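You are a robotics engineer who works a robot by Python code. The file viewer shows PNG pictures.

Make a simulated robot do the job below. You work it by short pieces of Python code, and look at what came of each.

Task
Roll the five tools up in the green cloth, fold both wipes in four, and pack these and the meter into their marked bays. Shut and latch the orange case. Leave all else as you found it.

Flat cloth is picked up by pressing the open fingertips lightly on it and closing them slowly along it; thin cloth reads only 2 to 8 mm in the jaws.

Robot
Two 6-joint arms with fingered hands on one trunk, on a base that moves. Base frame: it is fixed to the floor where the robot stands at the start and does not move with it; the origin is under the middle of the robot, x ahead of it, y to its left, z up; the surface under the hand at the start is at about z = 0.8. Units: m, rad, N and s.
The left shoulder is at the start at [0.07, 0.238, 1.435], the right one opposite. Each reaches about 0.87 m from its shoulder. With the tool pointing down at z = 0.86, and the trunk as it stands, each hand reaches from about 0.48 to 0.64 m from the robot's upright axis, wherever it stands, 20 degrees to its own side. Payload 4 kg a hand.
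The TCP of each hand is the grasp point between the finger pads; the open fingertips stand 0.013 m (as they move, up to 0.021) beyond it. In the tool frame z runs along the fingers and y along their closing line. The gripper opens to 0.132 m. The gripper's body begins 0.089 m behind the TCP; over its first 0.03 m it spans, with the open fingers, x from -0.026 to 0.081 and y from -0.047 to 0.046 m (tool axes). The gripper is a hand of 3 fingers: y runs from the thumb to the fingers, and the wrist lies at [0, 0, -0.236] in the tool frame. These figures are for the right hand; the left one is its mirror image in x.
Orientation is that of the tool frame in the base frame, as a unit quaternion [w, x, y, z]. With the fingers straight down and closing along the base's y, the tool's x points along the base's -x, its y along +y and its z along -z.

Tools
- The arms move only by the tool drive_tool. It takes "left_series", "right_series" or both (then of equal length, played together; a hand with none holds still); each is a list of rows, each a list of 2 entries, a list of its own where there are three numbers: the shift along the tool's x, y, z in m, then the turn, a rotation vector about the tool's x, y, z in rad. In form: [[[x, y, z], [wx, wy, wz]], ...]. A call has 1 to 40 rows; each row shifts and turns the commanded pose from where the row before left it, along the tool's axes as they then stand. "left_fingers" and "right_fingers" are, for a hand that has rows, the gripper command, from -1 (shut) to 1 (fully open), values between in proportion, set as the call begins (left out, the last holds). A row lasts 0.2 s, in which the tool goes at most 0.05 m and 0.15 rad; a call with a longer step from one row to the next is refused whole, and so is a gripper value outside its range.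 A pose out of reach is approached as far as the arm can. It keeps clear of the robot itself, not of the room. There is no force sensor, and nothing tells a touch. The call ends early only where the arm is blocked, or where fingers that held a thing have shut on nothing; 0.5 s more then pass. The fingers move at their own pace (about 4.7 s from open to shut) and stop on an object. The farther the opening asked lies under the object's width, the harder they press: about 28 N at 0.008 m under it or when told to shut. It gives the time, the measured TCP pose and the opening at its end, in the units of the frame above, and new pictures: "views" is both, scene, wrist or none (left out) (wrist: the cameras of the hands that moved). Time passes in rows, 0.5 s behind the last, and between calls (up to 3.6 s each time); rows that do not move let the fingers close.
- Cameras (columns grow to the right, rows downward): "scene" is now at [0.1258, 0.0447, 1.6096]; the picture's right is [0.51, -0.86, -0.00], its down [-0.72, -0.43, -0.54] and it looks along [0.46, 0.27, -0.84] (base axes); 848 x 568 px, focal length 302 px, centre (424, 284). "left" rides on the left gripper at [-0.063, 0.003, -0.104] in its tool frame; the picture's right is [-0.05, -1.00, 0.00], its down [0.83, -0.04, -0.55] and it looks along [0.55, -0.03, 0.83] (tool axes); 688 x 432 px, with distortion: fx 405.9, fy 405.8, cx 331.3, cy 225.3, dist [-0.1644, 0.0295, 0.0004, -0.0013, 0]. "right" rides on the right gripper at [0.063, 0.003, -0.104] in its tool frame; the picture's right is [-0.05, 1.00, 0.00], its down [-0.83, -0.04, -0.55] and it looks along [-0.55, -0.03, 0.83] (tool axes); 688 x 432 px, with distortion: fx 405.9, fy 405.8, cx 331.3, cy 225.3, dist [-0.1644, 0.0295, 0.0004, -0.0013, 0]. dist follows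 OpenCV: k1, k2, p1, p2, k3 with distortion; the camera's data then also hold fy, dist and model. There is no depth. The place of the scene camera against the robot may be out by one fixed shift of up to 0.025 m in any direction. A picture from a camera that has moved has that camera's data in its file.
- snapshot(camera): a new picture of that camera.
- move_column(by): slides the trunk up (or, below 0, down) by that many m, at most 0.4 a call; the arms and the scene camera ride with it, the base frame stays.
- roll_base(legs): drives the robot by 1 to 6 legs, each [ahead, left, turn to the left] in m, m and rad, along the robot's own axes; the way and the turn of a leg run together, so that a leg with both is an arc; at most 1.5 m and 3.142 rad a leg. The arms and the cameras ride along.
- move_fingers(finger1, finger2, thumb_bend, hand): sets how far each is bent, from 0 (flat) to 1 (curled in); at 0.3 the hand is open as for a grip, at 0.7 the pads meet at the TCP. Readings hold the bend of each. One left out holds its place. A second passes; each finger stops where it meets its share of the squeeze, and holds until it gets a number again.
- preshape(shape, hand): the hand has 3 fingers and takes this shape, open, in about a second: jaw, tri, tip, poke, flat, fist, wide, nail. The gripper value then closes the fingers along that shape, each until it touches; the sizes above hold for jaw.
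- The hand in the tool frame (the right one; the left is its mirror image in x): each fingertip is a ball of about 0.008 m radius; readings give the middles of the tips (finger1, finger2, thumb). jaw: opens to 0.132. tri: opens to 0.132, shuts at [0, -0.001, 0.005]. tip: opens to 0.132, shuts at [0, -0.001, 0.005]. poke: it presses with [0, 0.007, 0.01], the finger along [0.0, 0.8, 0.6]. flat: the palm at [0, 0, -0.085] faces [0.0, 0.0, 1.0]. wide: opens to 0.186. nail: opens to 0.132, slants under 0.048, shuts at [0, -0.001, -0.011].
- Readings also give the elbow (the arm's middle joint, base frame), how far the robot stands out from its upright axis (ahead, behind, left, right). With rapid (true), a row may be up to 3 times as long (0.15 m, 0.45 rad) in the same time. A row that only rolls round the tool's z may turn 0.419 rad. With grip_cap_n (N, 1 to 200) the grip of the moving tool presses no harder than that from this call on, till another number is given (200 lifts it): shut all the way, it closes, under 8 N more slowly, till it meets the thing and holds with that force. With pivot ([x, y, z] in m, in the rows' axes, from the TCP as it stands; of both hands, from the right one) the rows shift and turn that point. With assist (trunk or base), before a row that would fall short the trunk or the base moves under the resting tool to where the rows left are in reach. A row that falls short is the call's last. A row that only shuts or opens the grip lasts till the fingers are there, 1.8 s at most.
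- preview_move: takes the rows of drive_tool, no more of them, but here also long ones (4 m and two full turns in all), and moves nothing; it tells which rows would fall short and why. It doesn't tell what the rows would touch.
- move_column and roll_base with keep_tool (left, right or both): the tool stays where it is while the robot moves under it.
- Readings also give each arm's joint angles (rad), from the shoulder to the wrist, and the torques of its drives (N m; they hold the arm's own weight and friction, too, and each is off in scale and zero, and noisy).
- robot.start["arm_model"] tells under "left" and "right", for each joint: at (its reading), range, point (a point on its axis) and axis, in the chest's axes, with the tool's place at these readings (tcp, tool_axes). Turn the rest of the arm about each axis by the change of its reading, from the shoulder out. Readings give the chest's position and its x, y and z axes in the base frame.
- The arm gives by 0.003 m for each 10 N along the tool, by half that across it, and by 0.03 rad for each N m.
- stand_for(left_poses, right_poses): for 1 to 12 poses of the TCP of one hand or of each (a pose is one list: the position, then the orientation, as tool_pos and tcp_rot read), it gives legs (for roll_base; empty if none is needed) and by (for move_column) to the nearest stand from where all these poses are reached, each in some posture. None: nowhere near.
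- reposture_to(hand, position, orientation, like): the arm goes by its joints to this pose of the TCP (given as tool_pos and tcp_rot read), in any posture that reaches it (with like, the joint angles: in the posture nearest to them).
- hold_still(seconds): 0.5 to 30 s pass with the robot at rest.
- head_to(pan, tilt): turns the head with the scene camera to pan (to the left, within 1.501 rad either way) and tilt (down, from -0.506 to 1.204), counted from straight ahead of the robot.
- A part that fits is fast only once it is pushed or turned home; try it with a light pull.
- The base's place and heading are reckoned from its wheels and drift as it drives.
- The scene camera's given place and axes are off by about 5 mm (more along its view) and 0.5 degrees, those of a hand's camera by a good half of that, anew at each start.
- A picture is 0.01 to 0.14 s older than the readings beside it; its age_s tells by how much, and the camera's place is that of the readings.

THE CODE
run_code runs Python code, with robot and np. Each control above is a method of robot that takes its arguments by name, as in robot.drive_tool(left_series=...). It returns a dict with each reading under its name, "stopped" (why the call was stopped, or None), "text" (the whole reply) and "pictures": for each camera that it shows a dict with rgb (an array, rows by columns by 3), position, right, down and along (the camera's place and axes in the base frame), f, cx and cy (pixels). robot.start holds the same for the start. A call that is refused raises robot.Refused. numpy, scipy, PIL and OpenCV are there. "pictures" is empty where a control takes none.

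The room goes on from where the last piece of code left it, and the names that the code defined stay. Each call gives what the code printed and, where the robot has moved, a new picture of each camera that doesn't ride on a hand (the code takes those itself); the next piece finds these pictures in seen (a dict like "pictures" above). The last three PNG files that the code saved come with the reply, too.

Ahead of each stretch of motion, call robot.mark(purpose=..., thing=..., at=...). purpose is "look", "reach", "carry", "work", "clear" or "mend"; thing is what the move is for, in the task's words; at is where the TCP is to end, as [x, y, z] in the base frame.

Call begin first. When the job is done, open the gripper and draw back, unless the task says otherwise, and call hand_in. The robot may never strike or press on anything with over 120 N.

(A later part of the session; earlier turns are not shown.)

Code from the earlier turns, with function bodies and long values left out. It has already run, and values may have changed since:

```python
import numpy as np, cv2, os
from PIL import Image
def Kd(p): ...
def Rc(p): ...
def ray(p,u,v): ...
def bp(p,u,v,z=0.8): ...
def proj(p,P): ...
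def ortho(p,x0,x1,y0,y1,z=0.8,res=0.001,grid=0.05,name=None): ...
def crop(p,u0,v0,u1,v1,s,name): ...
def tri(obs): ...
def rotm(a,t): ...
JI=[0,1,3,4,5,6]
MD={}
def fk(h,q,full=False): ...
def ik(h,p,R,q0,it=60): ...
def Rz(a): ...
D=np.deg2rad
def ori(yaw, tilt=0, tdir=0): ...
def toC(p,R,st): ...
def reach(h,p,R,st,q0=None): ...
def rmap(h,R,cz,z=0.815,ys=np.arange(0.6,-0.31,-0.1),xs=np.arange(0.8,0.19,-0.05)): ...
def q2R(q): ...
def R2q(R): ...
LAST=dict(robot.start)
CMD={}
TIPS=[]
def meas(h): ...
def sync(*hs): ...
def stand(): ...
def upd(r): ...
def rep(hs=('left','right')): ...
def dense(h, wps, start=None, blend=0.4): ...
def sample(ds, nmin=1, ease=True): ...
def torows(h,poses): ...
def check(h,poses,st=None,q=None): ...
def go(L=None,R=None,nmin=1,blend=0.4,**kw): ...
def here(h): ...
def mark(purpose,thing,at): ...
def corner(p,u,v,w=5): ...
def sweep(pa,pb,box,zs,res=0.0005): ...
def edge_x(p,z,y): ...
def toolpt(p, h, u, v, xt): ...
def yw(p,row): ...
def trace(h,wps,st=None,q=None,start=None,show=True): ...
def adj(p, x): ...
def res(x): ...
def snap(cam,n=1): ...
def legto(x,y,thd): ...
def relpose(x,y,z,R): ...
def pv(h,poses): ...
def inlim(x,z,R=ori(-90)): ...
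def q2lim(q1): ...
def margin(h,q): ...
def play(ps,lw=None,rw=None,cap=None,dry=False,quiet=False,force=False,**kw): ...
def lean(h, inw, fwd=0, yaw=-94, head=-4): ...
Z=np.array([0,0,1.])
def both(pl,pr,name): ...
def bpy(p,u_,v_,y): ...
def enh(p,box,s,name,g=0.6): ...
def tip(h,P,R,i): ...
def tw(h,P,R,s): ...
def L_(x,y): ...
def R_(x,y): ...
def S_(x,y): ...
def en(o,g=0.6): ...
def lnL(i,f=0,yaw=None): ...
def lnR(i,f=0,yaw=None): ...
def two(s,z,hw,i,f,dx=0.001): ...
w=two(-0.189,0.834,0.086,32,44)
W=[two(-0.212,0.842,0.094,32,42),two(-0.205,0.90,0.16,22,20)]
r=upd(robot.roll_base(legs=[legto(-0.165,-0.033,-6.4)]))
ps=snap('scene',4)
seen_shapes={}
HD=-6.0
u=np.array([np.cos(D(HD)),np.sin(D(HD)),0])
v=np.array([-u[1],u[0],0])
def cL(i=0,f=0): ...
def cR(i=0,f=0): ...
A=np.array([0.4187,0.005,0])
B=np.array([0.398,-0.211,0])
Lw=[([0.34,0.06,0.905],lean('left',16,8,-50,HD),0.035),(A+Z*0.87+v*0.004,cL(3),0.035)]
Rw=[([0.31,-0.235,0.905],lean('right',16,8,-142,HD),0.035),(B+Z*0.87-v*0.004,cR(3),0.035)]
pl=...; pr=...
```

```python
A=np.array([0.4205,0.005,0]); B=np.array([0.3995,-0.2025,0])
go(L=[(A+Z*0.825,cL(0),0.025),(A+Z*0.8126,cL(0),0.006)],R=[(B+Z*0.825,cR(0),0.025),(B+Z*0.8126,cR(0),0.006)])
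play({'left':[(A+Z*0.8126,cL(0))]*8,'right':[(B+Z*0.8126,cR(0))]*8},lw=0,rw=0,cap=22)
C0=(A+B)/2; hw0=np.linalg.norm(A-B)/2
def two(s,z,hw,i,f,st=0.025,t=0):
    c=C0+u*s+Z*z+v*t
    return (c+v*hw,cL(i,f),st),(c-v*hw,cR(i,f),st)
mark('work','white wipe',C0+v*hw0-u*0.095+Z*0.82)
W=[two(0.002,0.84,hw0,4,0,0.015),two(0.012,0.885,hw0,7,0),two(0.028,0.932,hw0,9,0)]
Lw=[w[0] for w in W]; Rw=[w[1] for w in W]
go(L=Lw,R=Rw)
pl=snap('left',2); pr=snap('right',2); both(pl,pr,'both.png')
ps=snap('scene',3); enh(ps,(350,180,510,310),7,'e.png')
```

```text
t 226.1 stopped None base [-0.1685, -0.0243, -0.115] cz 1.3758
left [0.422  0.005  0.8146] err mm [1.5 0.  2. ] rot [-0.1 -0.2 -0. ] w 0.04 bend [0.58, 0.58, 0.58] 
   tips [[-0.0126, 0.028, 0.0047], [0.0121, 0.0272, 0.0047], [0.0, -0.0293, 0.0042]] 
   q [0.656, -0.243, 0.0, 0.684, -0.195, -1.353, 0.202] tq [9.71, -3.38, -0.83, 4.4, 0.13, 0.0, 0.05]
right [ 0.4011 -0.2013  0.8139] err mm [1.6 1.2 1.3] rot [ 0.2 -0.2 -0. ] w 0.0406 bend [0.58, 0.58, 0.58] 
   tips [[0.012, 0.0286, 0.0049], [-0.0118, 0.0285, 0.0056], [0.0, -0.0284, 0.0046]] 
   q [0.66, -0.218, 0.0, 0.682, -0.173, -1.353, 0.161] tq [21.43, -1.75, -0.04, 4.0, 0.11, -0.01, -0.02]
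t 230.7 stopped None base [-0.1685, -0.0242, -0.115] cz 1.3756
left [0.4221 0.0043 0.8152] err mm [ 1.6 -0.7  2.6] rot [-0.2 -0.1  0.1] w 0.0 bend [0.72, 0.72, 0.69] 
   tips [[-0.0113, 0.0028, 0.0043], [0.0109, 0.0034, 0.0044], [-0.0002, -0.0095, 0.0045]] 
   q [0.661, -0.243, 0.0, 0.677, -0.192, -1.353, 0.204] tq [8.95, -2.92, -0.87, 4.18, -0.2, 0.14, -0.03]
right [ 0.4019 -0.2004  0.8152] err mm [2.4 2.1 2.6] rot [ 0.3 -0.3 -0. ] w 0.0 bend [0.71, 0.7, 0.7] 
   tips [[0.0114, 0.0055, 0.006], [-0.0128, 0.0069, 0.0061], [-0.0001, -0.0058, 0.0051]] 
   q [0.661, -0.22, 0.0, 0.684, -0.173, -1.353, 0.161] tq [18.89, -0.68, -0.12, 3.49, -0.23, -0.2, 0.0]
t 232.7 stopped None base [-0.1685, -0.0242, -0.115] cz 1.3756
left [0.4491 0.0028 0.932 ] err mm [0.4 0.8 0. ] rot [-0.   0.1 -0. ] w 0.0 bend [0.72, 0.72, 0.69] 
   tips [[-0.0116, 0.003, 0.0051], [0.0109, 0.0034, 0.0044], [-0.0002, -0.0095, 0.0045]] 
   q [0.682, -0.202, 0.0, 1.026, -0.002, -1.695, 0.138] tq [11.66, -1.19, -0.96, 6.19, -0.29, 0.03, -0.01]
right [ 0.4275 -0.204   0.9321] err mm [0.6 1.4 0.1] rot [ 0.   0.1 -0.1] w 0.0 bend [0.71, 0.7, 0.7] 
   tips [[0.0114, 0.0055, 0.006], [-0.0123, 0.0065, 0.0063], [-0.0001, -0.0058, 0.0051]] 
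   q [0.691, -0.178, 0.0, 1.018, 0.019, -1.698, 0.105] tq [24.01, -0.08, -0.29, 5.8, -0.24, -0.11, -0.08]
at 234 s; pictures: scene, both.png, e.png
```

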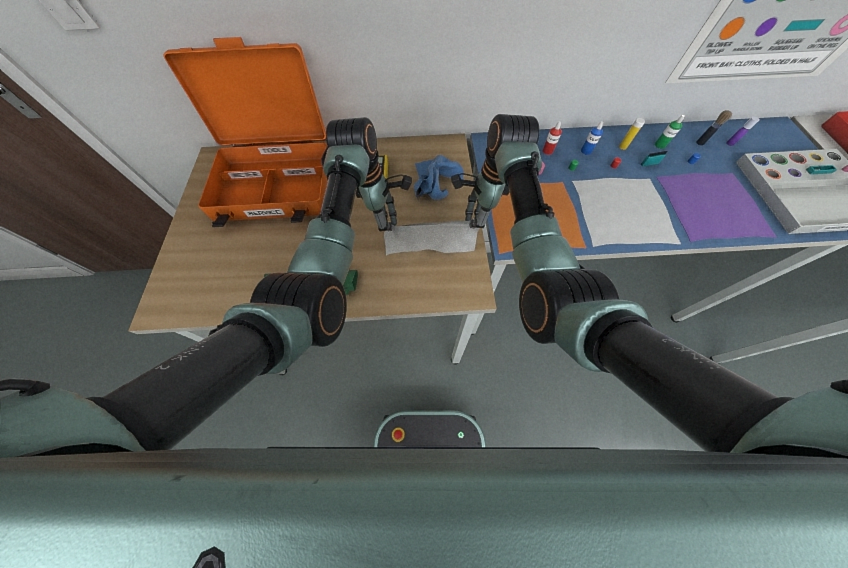

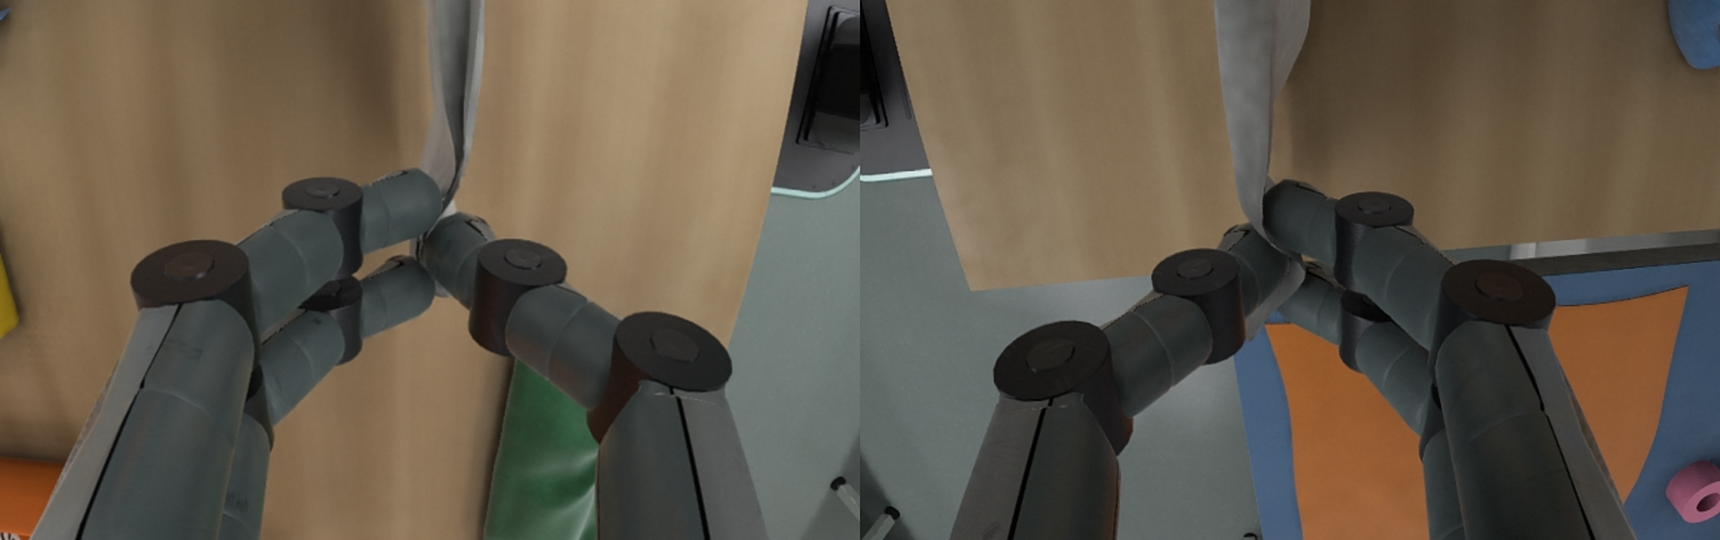

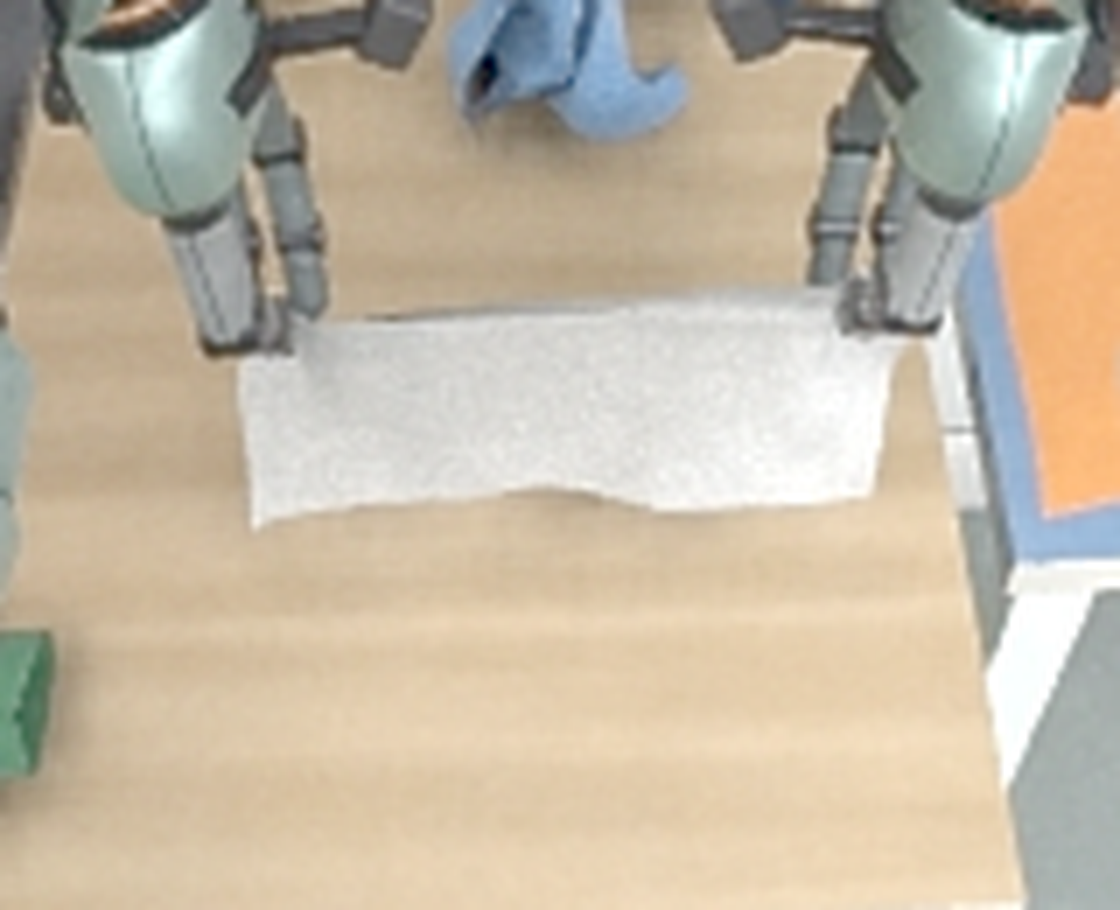

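```python
W=[two(0.005,0.917,hw0,13,5,0.02),two(-0.035,0.885,hw0,20,16,0.02),two(-0.078,0.848,hw0,24,28,0.02),two(-0.105,0.825,hw0,24,36,0.015)]
Lw=[w[0] for w in W]; Rw=[w[1] for w in W]
if go(L=Lw,R=Rw,dry=True):
    go(L=Lw,R=Rw)
    pl=snap('left',2); pr=snap('right',2); both(pl,pr,'both.png')
    ps=snap('scene',3); enh(ps,(350,200,510,330),7,'e.png')
```

```text
left 11 rows; margin, ik err, q (np.float64(-0.004), np.float64(0.0), array([-0.21, -0.15,  0.  ,  1.68,  0.4 , -0.92, -0.35]))
right 11 rows; margin, ik err, q (np.float64(0.038), np.float64(0.0), array([-0.19, -0.09,  0.  ,  1.68,  0.46, -0.94, -0.36]))
left hand would fall short: row 4, 5, 6, 7, 8, 9, 10, 11 (row 4: the arm would meet the robot's body; short by 0.016 m and 0.07 rad; another posture of the arm reaches the last pose; with assist the robot looks for a place from which the rows are in reach)
left fingertips at the last pose, as now bent (base frame): [[0.318, 0.003, 0.827], [0.325, 0.025, 0.82], [0.311, 0.016, 0.816]]
right fingertips at the last pose, as now bent (base frame): [[0.301, -0.178, 0.827], [0.305, -0.2, 0.82], [0.293, -0.188, 0.818]]
at 234 s; pictures: scene
```

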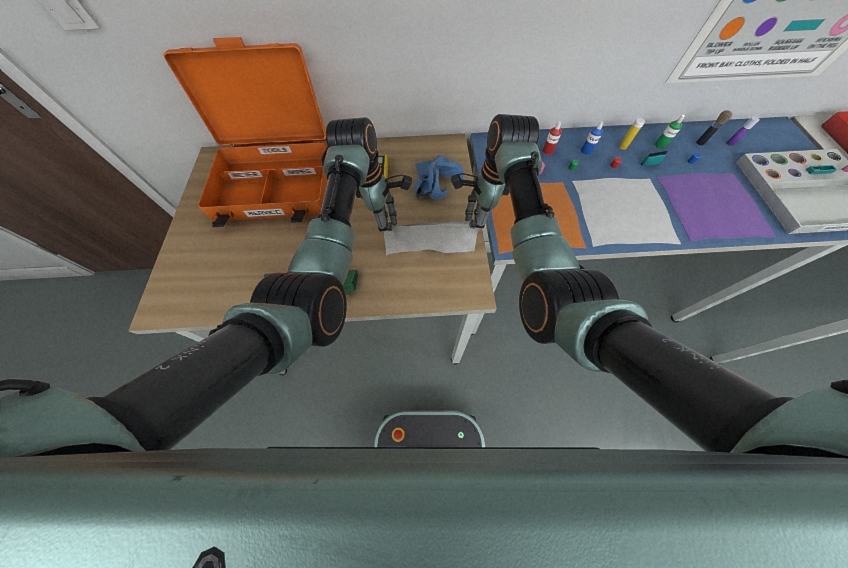

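```python
W=[two(0.005,0.917,hw0,16,5,0.02,0.008),two(-0.035,0.885,hw0,23,16,0.02,0.01),two(-0.078,0.848,hw0,24,28,0.02,0.01),two(-0.105,0.825,hw0,22,36,0.015,0.01)]
Lw=[w[0] for w in W]; Rw=[w[1] for w in W]
if go(L=Lw,R=Rw,dry=True):
    go(L=Lw,R=Rw)
    pl=snap('left',2); pr=snap('right',2); both(pl,pr,'both.png')
    ps=snap('scene',3); enh(ps,(350,200,510,330),7,'e.png')
```

```text
left 11 rows; margin, ik err, q (np.float64(0.03), np.float64(0.0001), array([-0.21, -0.14,  0.  ,  1.69,  0.36, -0.92, -0.32]))
right 11 rows; margin, ik err, q (np.float64(0.028), np.float64(0.0), array([-0.2 , -0.14,  0.  ,  1.68,  0.36, -0.93, -0.34]))
every row is in reach
left fingertips at the last pose, as now bent (base frame): [[0.319, 0.013, 0.827], [0.326, 0.035, 0.82], [0.312, 0.026, 0.816]]
right fingertips at the last pose, as now bent (base frame): [[0.302, -0.168, 0.827], [0.306, -0.191, 0.82], [0.294, -0.179, 0.817]]
t 236.3 stopped None base [-0.1685, -0.0242, -0.115] cz 1.3756
left [0.3184 0.0259 0.8249] err mm [ 0.9  0.  -0.1] rot [-0.3 -0.   0.1] w 0.0 bend [0.72, 0.72, 0.69] 
   tips [[-0.0116, 0.003, 0.0051], [0.0109, 0.0034, 0.0044], [-0.0002, -0.0095, 0.0045]] 
   q [-0.208, -0.141, 0.0, 1.693, 0.361, -0.918, -0.321] tq [3.11, -0.89, -0.84, 6.54, 0.03, 0.89, -0.03]
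right [ 0.2963 -0.1811  0.8252] err mm [0.6 0.4 0.2] rot [-0.1  0.1  0.1] w 0.0 bend [0.71, 0.7, 0.7] 
   tips [[0.011, 0.0039, 0.0059], [-0.0123, 0.0065, 0.0063], [0.0, -0.0047, 0.0047]] 
   q [-0.194, -0.147, 0.0, 1.684, 0.36, -0.935, -0.342] tq [7.47, -0.68, -0.03, 5.9, 0.01, 0.57, -0.07]
at 236 s; pictures: scene, both.png, e.png
```

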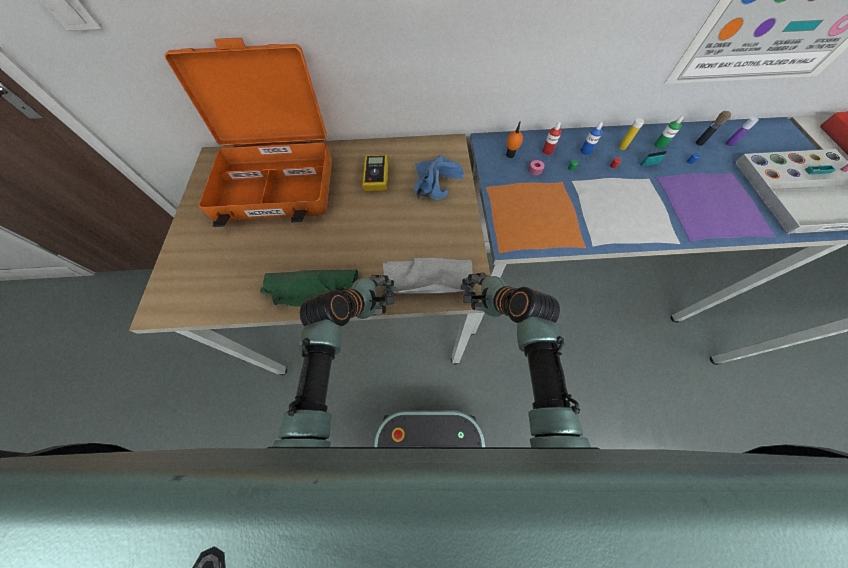

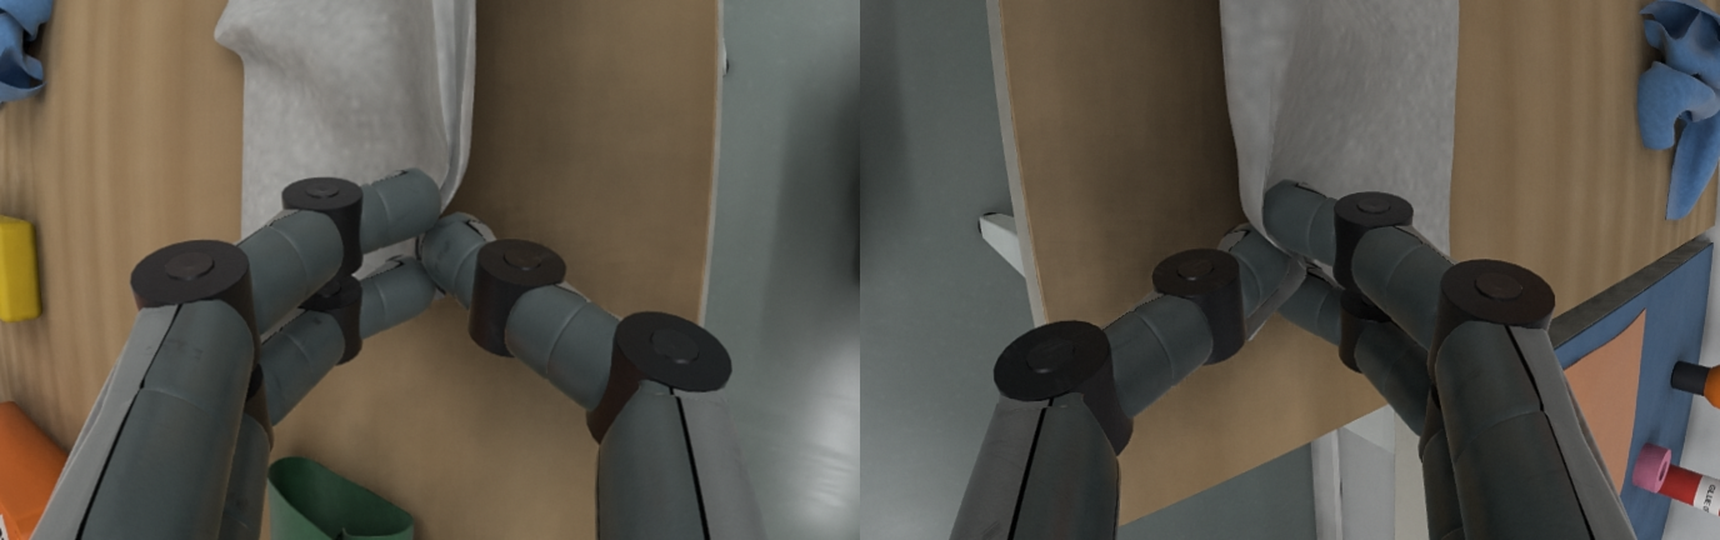

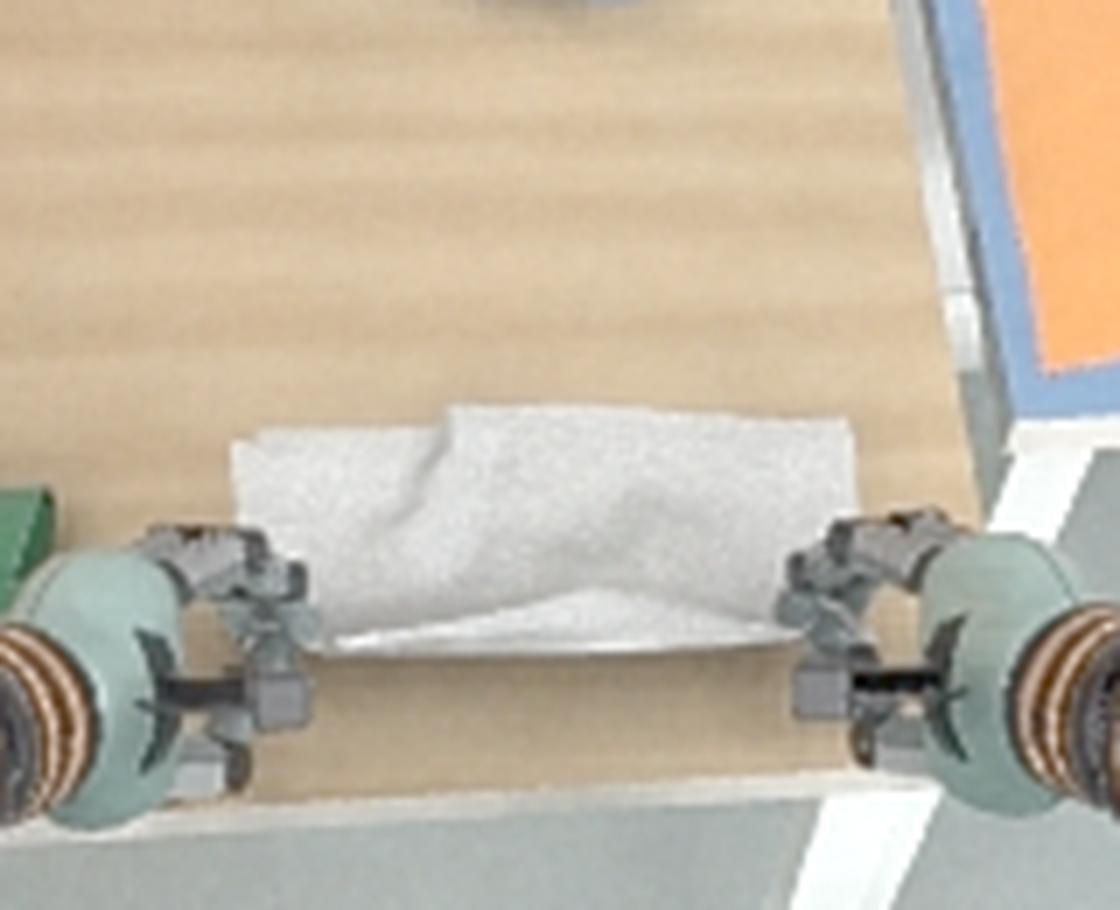

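```python
ortho(ps,0.25,0.48,-0.26,0.10,z=0.803,res=0.00025,grid=0.02,name='o.png')
a=ortho(pl,0.27,0.46,-0.08,0.08,z=0.803,res=0.0002,grid=0.02); b=ortho(pr,0.27,0.46,-0.24,-0.08,z=0.803,res=0.0002,grid=0.02)
Image.fromarray(np.concatenate([a,b],1)).save('o2.png')
```

```text
at 236 s; pictures: o.png, o2.png
```

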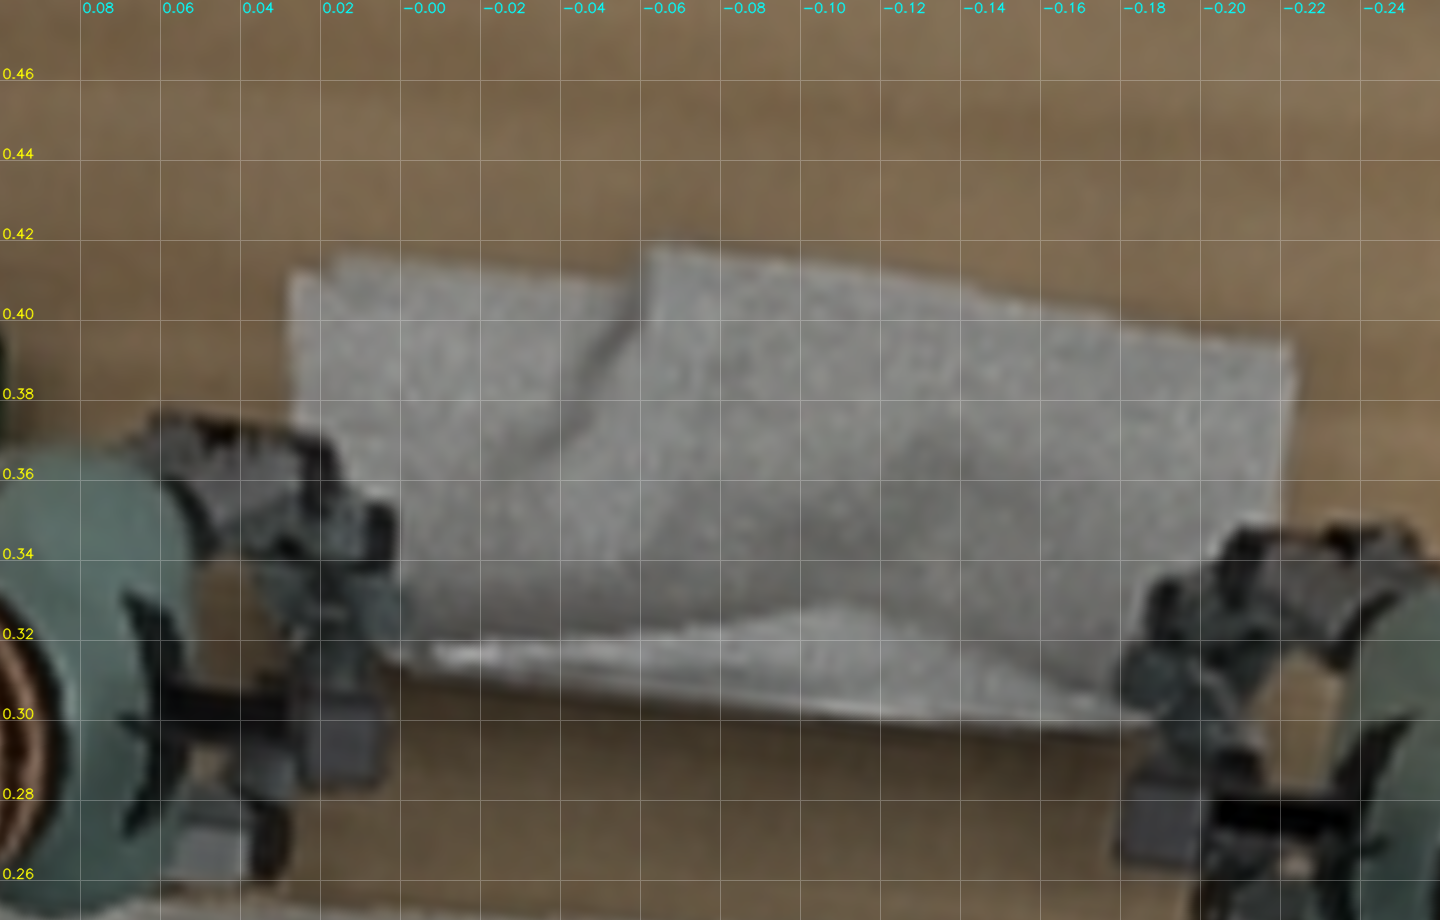

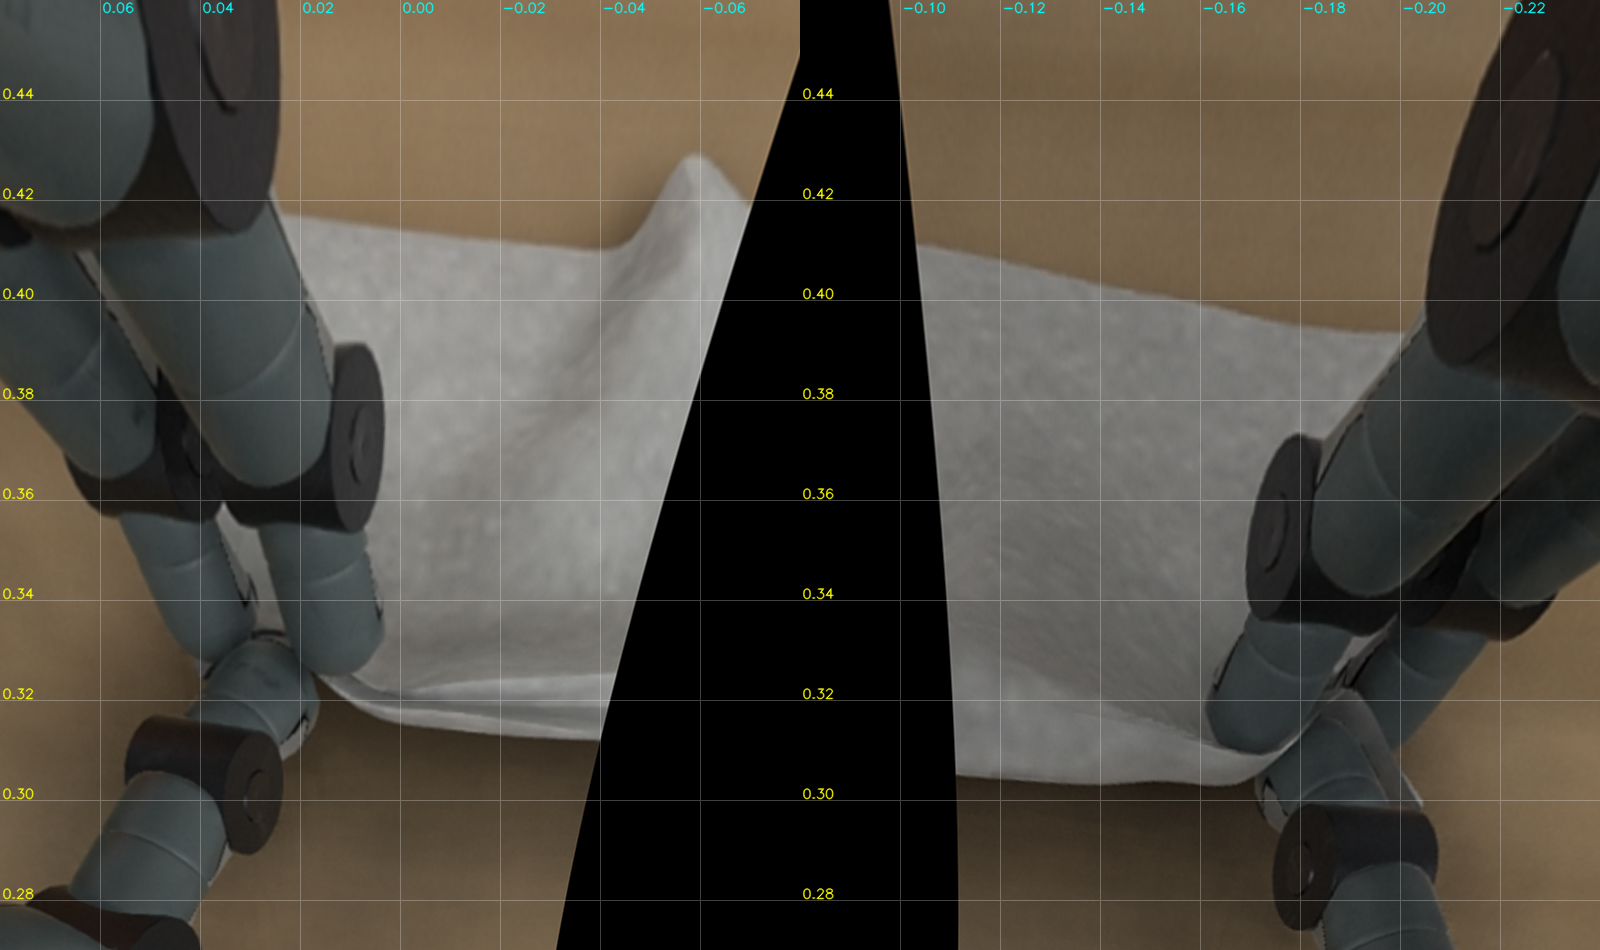

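```python
mark('clear','white wipe',[0.27,0.07,0.90])
w=two(-0.108,0.827,hw0,22,36,0.001,0.01)
go(L=[w[0]],R=[w[1]],lw=0.022,rw=0.022,nmin=4,quiet=True)
W=[two(-0.122,0.842,hw0+0.008,22,36,0.008,0.01),two(-0.125,0.90,hw0+0.06,18,18,0.03,0.01)]
go(L=[w[0] for w in W],R=[w[1] for w in W],lw=0.04,rw=0.032)
pl=snap('left',2); pr=snap('right',2); both(pl,pr,'both.png')
ps=snap('scene',4); ortho(ps,0.25,0.48,-0.26,0.10,z=0.803,res=0.00025,grid=0.02,name='o.png')
```

```text
t 240.3 stopped None base [-0.1685, -0.0242, -0.115] cz 1.3756
left [0.3046 0.0884 0.9002] err mm [0.7 0.8 0.2] rot [-0.2 -0.1  0.2] w 0.0394 bend [0.58, 0.58, 0.58] 
   tips [[-0.0122, 0.0274, 0.0061], [0.0128, 0.028, 0.0049], [-0.0002, -0.0288, 0.0043]] 
   q [-0.086, 0.005, 0.0, 1.944, 0.316, -1.538, 0.005] tq [3.99, 0.43, -0.92, 6.86, 0.39, 0.53, -0.04]
right [ 0.2698 -0.2388  0.9002] err mm [0.2 0.3 0.2] rot [-0.1  0.1  0.1] w 0.0314 bend [0.6, 0.6, 0.61] 
   tips [[0.0127, 0.024, 0.0056], [-0.0117, 0.0244, 0.0054], [0.0003, -0.0245, 0.004]] 
   q [-0.068, -0.007, 0.0, 1.927, 0.309, -1.55, -0.023] tq [10.03, -0.18, 0.04, 5.48, 0.22, 0.27, 0.01]
at 240 s; pictures: scene, both.png, o.png
```

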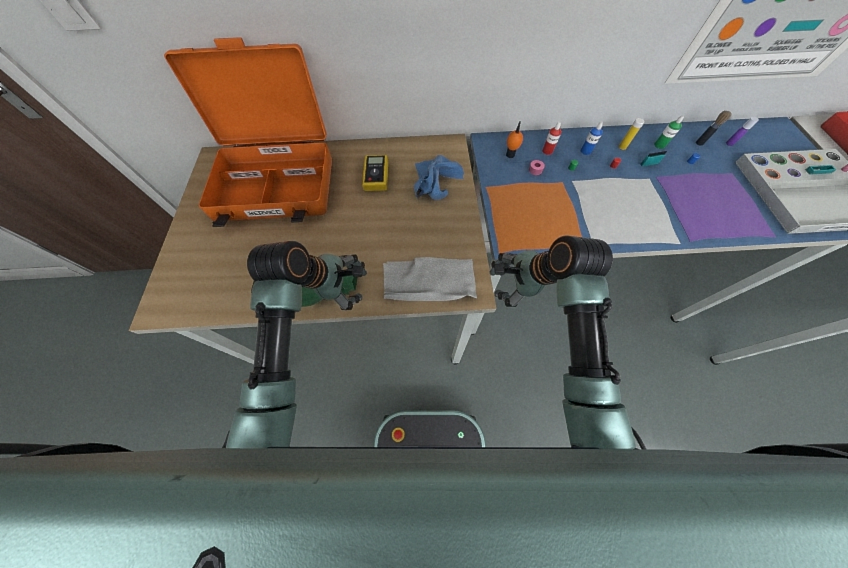

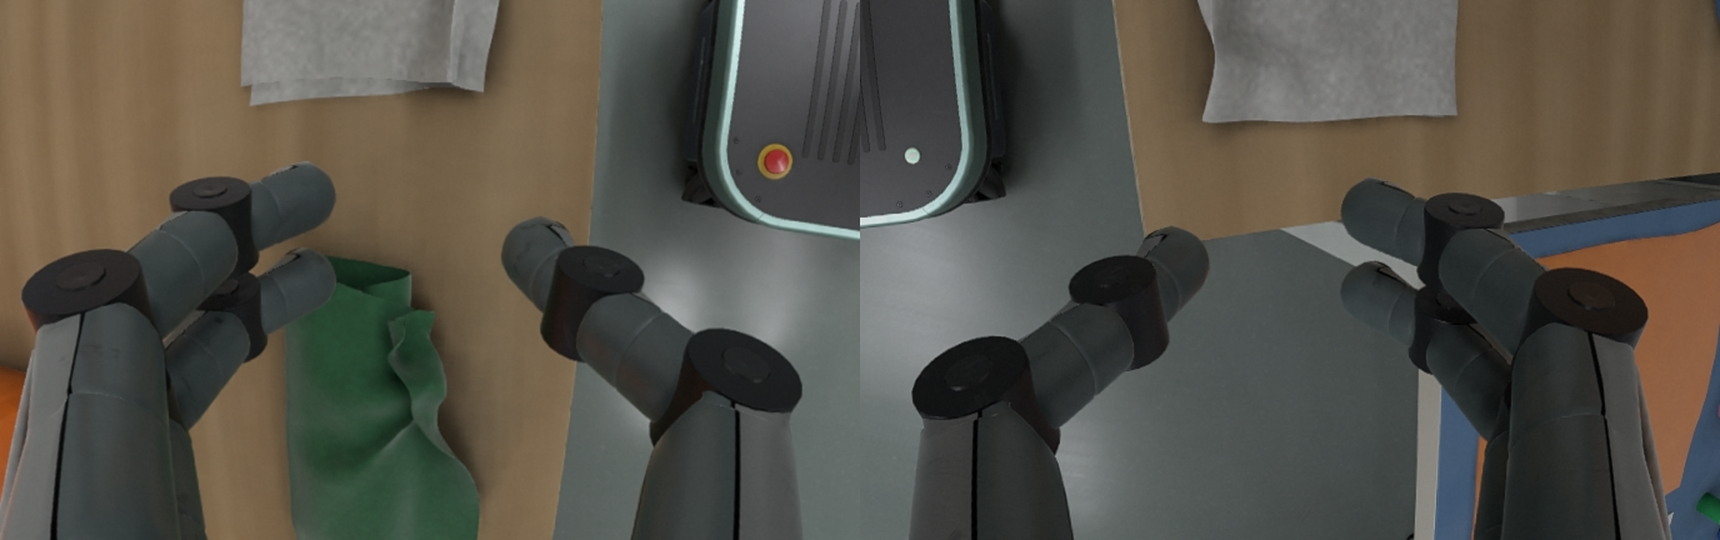

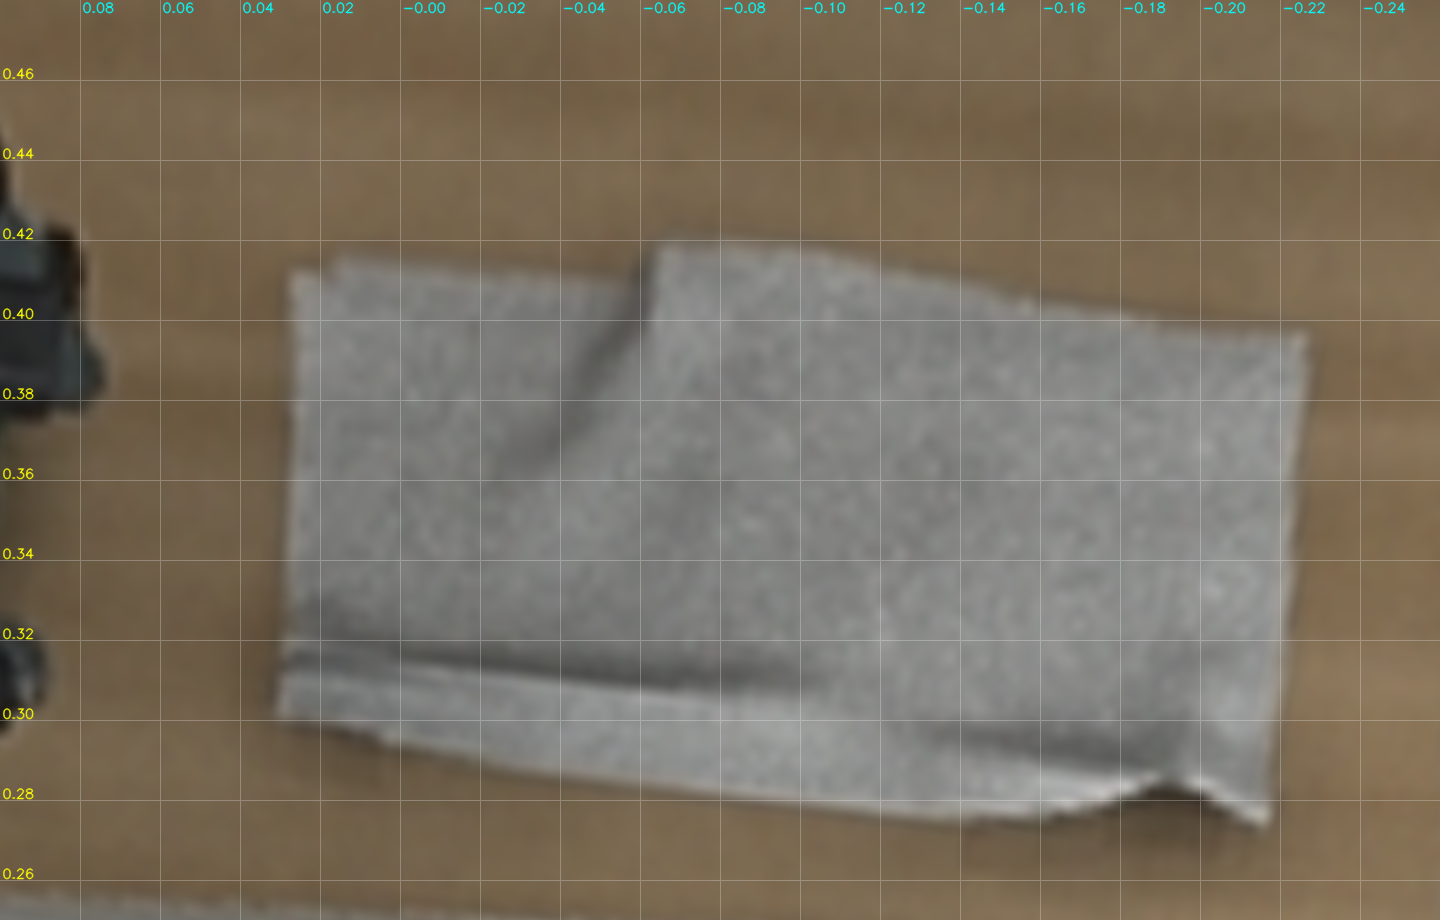

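```python
def ST(x,y,deg,cz=1.3756):
    o=Rz(D(deg))@np.array([0.0053,0.0026,0]); return (x+o[0],y+o[1],D(deg),cz)
def chk(h,poses,st):
    out=[];q=None
    for p,R in poses:
        q,e=reach(h,np.array(p,float),R,st,q); out.append((round(float(e),3),round(float(margin(h,q)),2)))
    return out,q.round(2)
print([MD['left']['rng'][i] for i in JI])
poses=[([0.35,-0.085,0.8123],lnL(0)),([0.36,-0.07,0.93],lnL(8)),([0.50,0.10,0.935],lnL(0)),([0.505,0.17,0.875],lnL(20)),([0.51,0.23,0.826],lnL(35))]
for s in [(-0.10,-0.06,-30),(-0.08,-0.03,-34),(-0.06,0.0,-40),(-0.08,0.02,-40),(-0.06,-0.06,-30),(-0.04,-0.02,-40)]:
    print(s,chk('left',poses,ST(*s)))
```

```text
[array([-1.15192,  2.96706]), array([-0.40143,  2.56563]), array([0.03491, 2.51327]), array([-2.86234,  2.86234]), array([-2.00713,  2.00713]), array([-3.00197,  3.00197])]
(-0.1, -0.06, -30) ([(0.0, 0.06), (0.0, 0.06), (0.0, 0.25), (0.0, 0.74), (0.0, 0.62)], array([ 0.15,  0.84,  0.  ,  0.65,  1.55, -1.37,  1.08]))
(-0.08, -0.03, -34) ([(0.0, 0.02), (0.0, 0.06), (0.0, 0.3), (0.0, 0.79), (0.0, 0.8)], array([-0.19,  0.94,  0.  ,  0.95,  1.8 , -1.2 ,  1.2 ]))
(-0.06, 0.0, -40) ([(0.0, 0.03), (0.0, 0.07), (0.0, 0.49), (0.0, 0.21), (0.0, 0.6)], array([-0.55,  1.06,  0.  ,  1.16,  2.13, -0.95,  1.19]))
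(-0.08, 0.02, -40) ([(0.0, 0.03), (0.0, 0.07), (0.0, 0.35), (0.0, 0.59), (0.0, 0.73)], array([-0.43,  1.02,  0.  ,  1.12,  1.99, -1.01,  1.26]))
(-0.06, -0.06, -30) ([(0.0, -0.03), (0.0, 0.05), (0.0, 0.28), (0.0, 0.82), (0.0, 0.75)], array([-0.14,  0.91,  0.  ,  0.94,  1.73, -1.25,  1.17]))
(-0.04, -0.02, -40) ([(0.0, 0.02), (0.0, 0.09), (0.0, 0.4), (0.026, 0.06), (0.0, 0.47)], array([-0.68,  1.11,  0.  ,  1.18,  2.26, -0.9 ,  1.1 ]))
at 240 s; pictures: none, as the robot has not moved
```

```python
mark('reach','white wipe',[0.35,-0.085,0.813])
r=upd(robot.roll_base(legs=[legto(-0.112,-0.058,-31)])); sync(); print(r['stopped'],LAST['robot x, y, heading'])
print(CMD['right'][0],CMD['left'][0])
Lw=[([0.352,-0.085,0.878],lnL(2),0.03)]
if go(L=Lw,dry=True):
    go(L=Lw,lw=0.05)
    pl=snap('left',3)
    ortho(pl,0.25,0.45,-0.25,0.08,z=0.803,res=0.00022,grid=0.02,name='o2.png')
```

```text
None [-0.1094, -0.0554, -0.54]
[ 0.1976 -0.433   0.9005] [ 0.3645 -0.1494  0.8996]
left 18 rows; margin, ik err, q (np.float64(0.05), np.float64(0.0002), array([-0.01, -0.06,  0.  ,  1.86, -0.03, -1.84,  2.  ]))
every row is in reach
left fingertips at the last pose, as now bent (base frame): [[0.367, -0.059, 0.871], [0.344, -0.057, 0.872], [0.349, -0.115, 0.875]]
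t 246.2 stopped None base [-0.1094, -0.0555, -0.54] cz 1.3756
left [ 0.3527 -0.086   0.8774] err mm [ 0.7 -1.  -0.6] rot [ 0.2 -0.1  0. ] w 0.0496 bend [0.55, 0.55, 0.55] 
   tips [[-0.0117, 0.033, 0.0047], [0.012, 0.0329, 0.0051], [0.0001, -0.0338, 0.0036]] 
   q [-0.016, -0.063, 0.0, 1.868, -0.037, -1.836, 1.998] tq [5.34, -1.88, -0.81, 6.26, 0.01, 0.08, -0.04]
at 246 s; pictures: scene, o2.png
```

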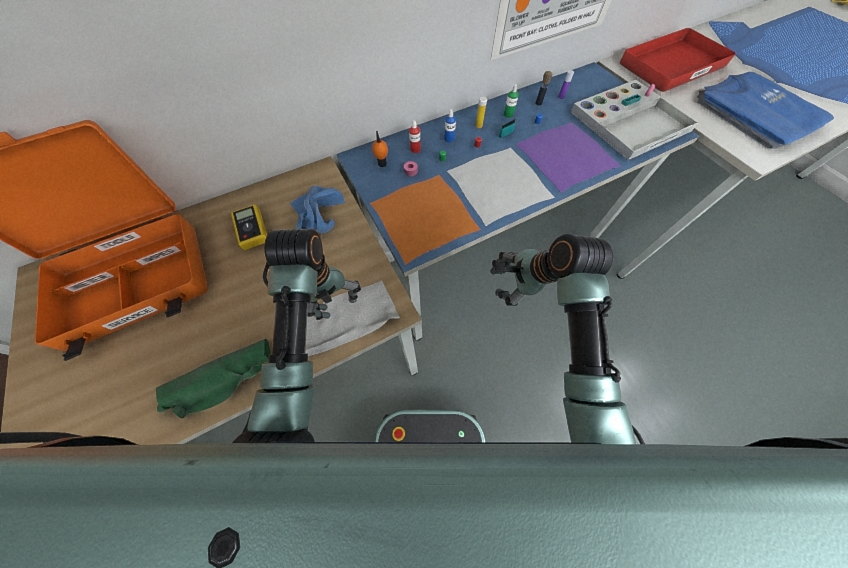

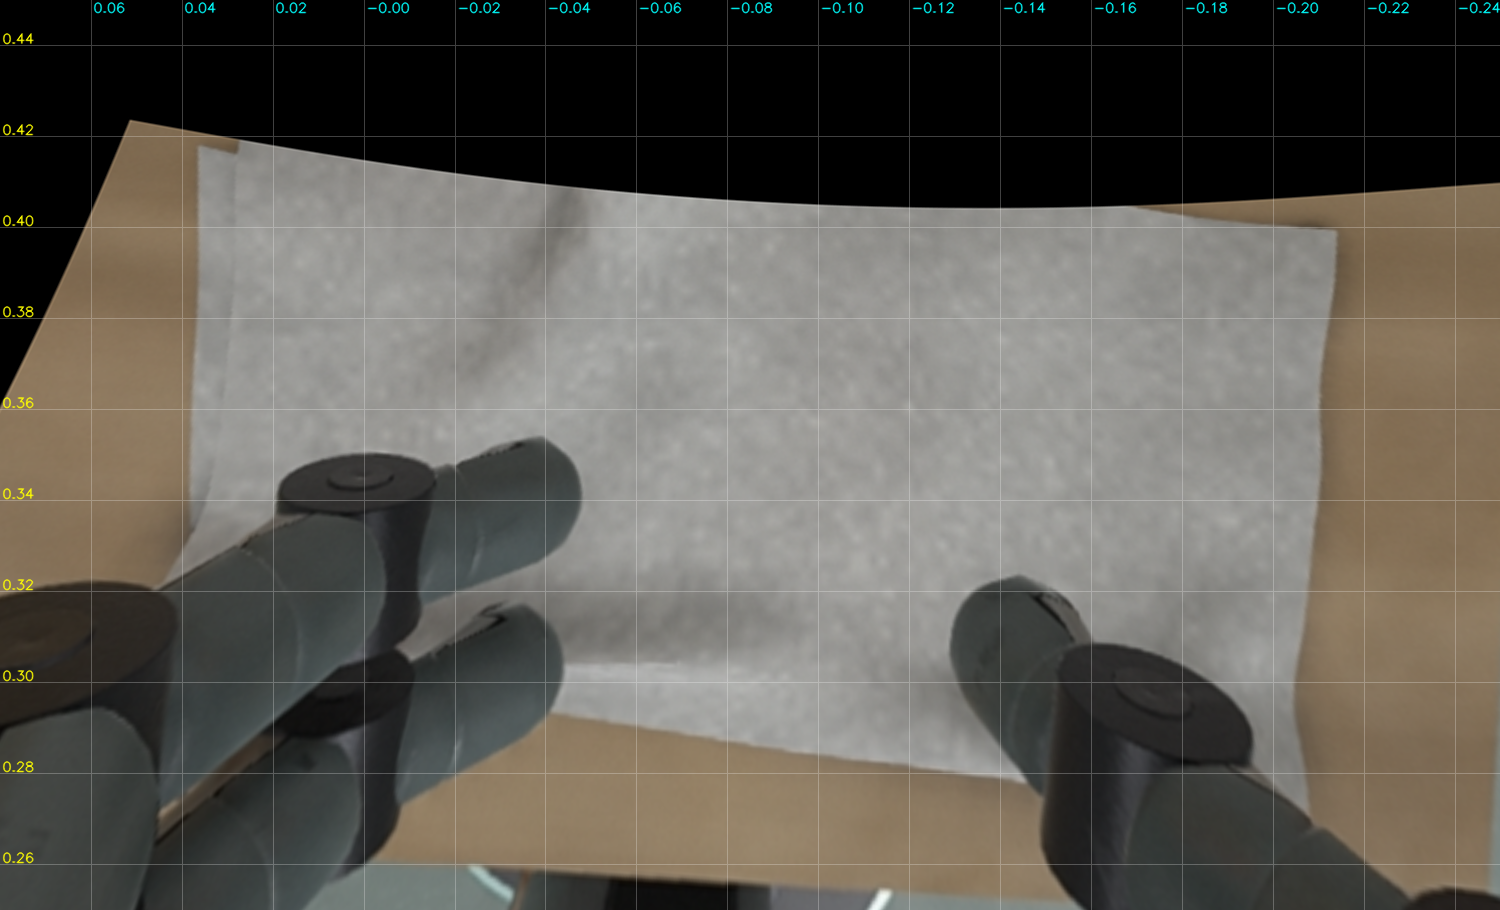

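```python
P=np.array([0.3525,-0.0875,0])
go(L=[(P+Z*0.827,lnL(0),0.025),(P+Z*0.8135,lnL(0),0.006)])
play({'left':[(P+Z*0.8135,lnL(0))]*9},lw=0,cap=25)
pl=snap('left',2); enh(pl,(0,0,688,432),2,'el.png',g=0.9)
mark('work','white wipe',[0.51,0.23,0.826])
go(L=[(P+Z*0.835,lnL(1),0.01),(P+Z*0.865,lnL(3),0.015)])
pl=snap('left',2); enh(pl,(0,0,688,432),2,'el2.png',g=0.9)
ps=snap('scene',3); enh(ps,(250,240,430,380),6,'e.png',g=0.9)
```

```text
t 247.8 stopped None base [-0.1094, -0.0555, -0.54] cz 1.3757
left [ 0.353  -0.0885  0.8151] err mm [ 0.5 -1.   1.6] rot [-0.1 -0.1  0. ] w 0.0496 bend [0.55, 0.55, 0.55] 
   tips [[-0.0109, 0.0335, 0.0047], [0.0127, 0.0321, 0.0046], [0.0001, -0.0338, 0.0036]] 
   q [-0.016, -0.075, 0.0, 1.67, -0.075, -1.649, 2.0] tq [4.3, -1.99, -0.83, 4.62, 0.17, 0.32, -0.03]
t 252.4 stopped None base [-0.1094, -0.0555, -0.54] cz 1.3756
left [ 0.3536 -0.0888  0.8155] err mm [ 1.1 -1.3  2. ] rot [-0.  -0.3  0. ] w 0.0 bend [0.7, 0.71, 0.69] 
   tips [[-0.0127, 0.006, 0.0049], [0.0119, 0.0053, 0.004], [-0.0003, -0.0114, 0.0042]] 
   q [-0.016, -0.077, 0.0, 1.67, -0.079, -1.649, 2.0] tq [3.59, -1.83, -0.82, 4.31, 0.22, 0.17, 0.0]
t 254.0 stopped None base [-0.1094, -0.0555, -0.54] cz 1.3756
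left [ 0.3528 -0.0886  0.8651] err mm [ 0.3 -1.1  0.1] rot [-0.1  0.2  0. ] w 0.0 bend [0.7, 0.72, 0.69] 
   tips [[-0.0127, 0.006, 0.0049], [0.0117, 0.004, 0.004], [-0.0003, -0.0114, 0.0042]] 
   q [-0.021, -0.047, 0.0, 1.834, 0.003, -1.792, 2.007] tq [5.46, -0.33, -0.86, 5.95, 0.18, 0.11, 0.02]
at 254 s; pictures: scene, el.png, el2.png, e.png
```

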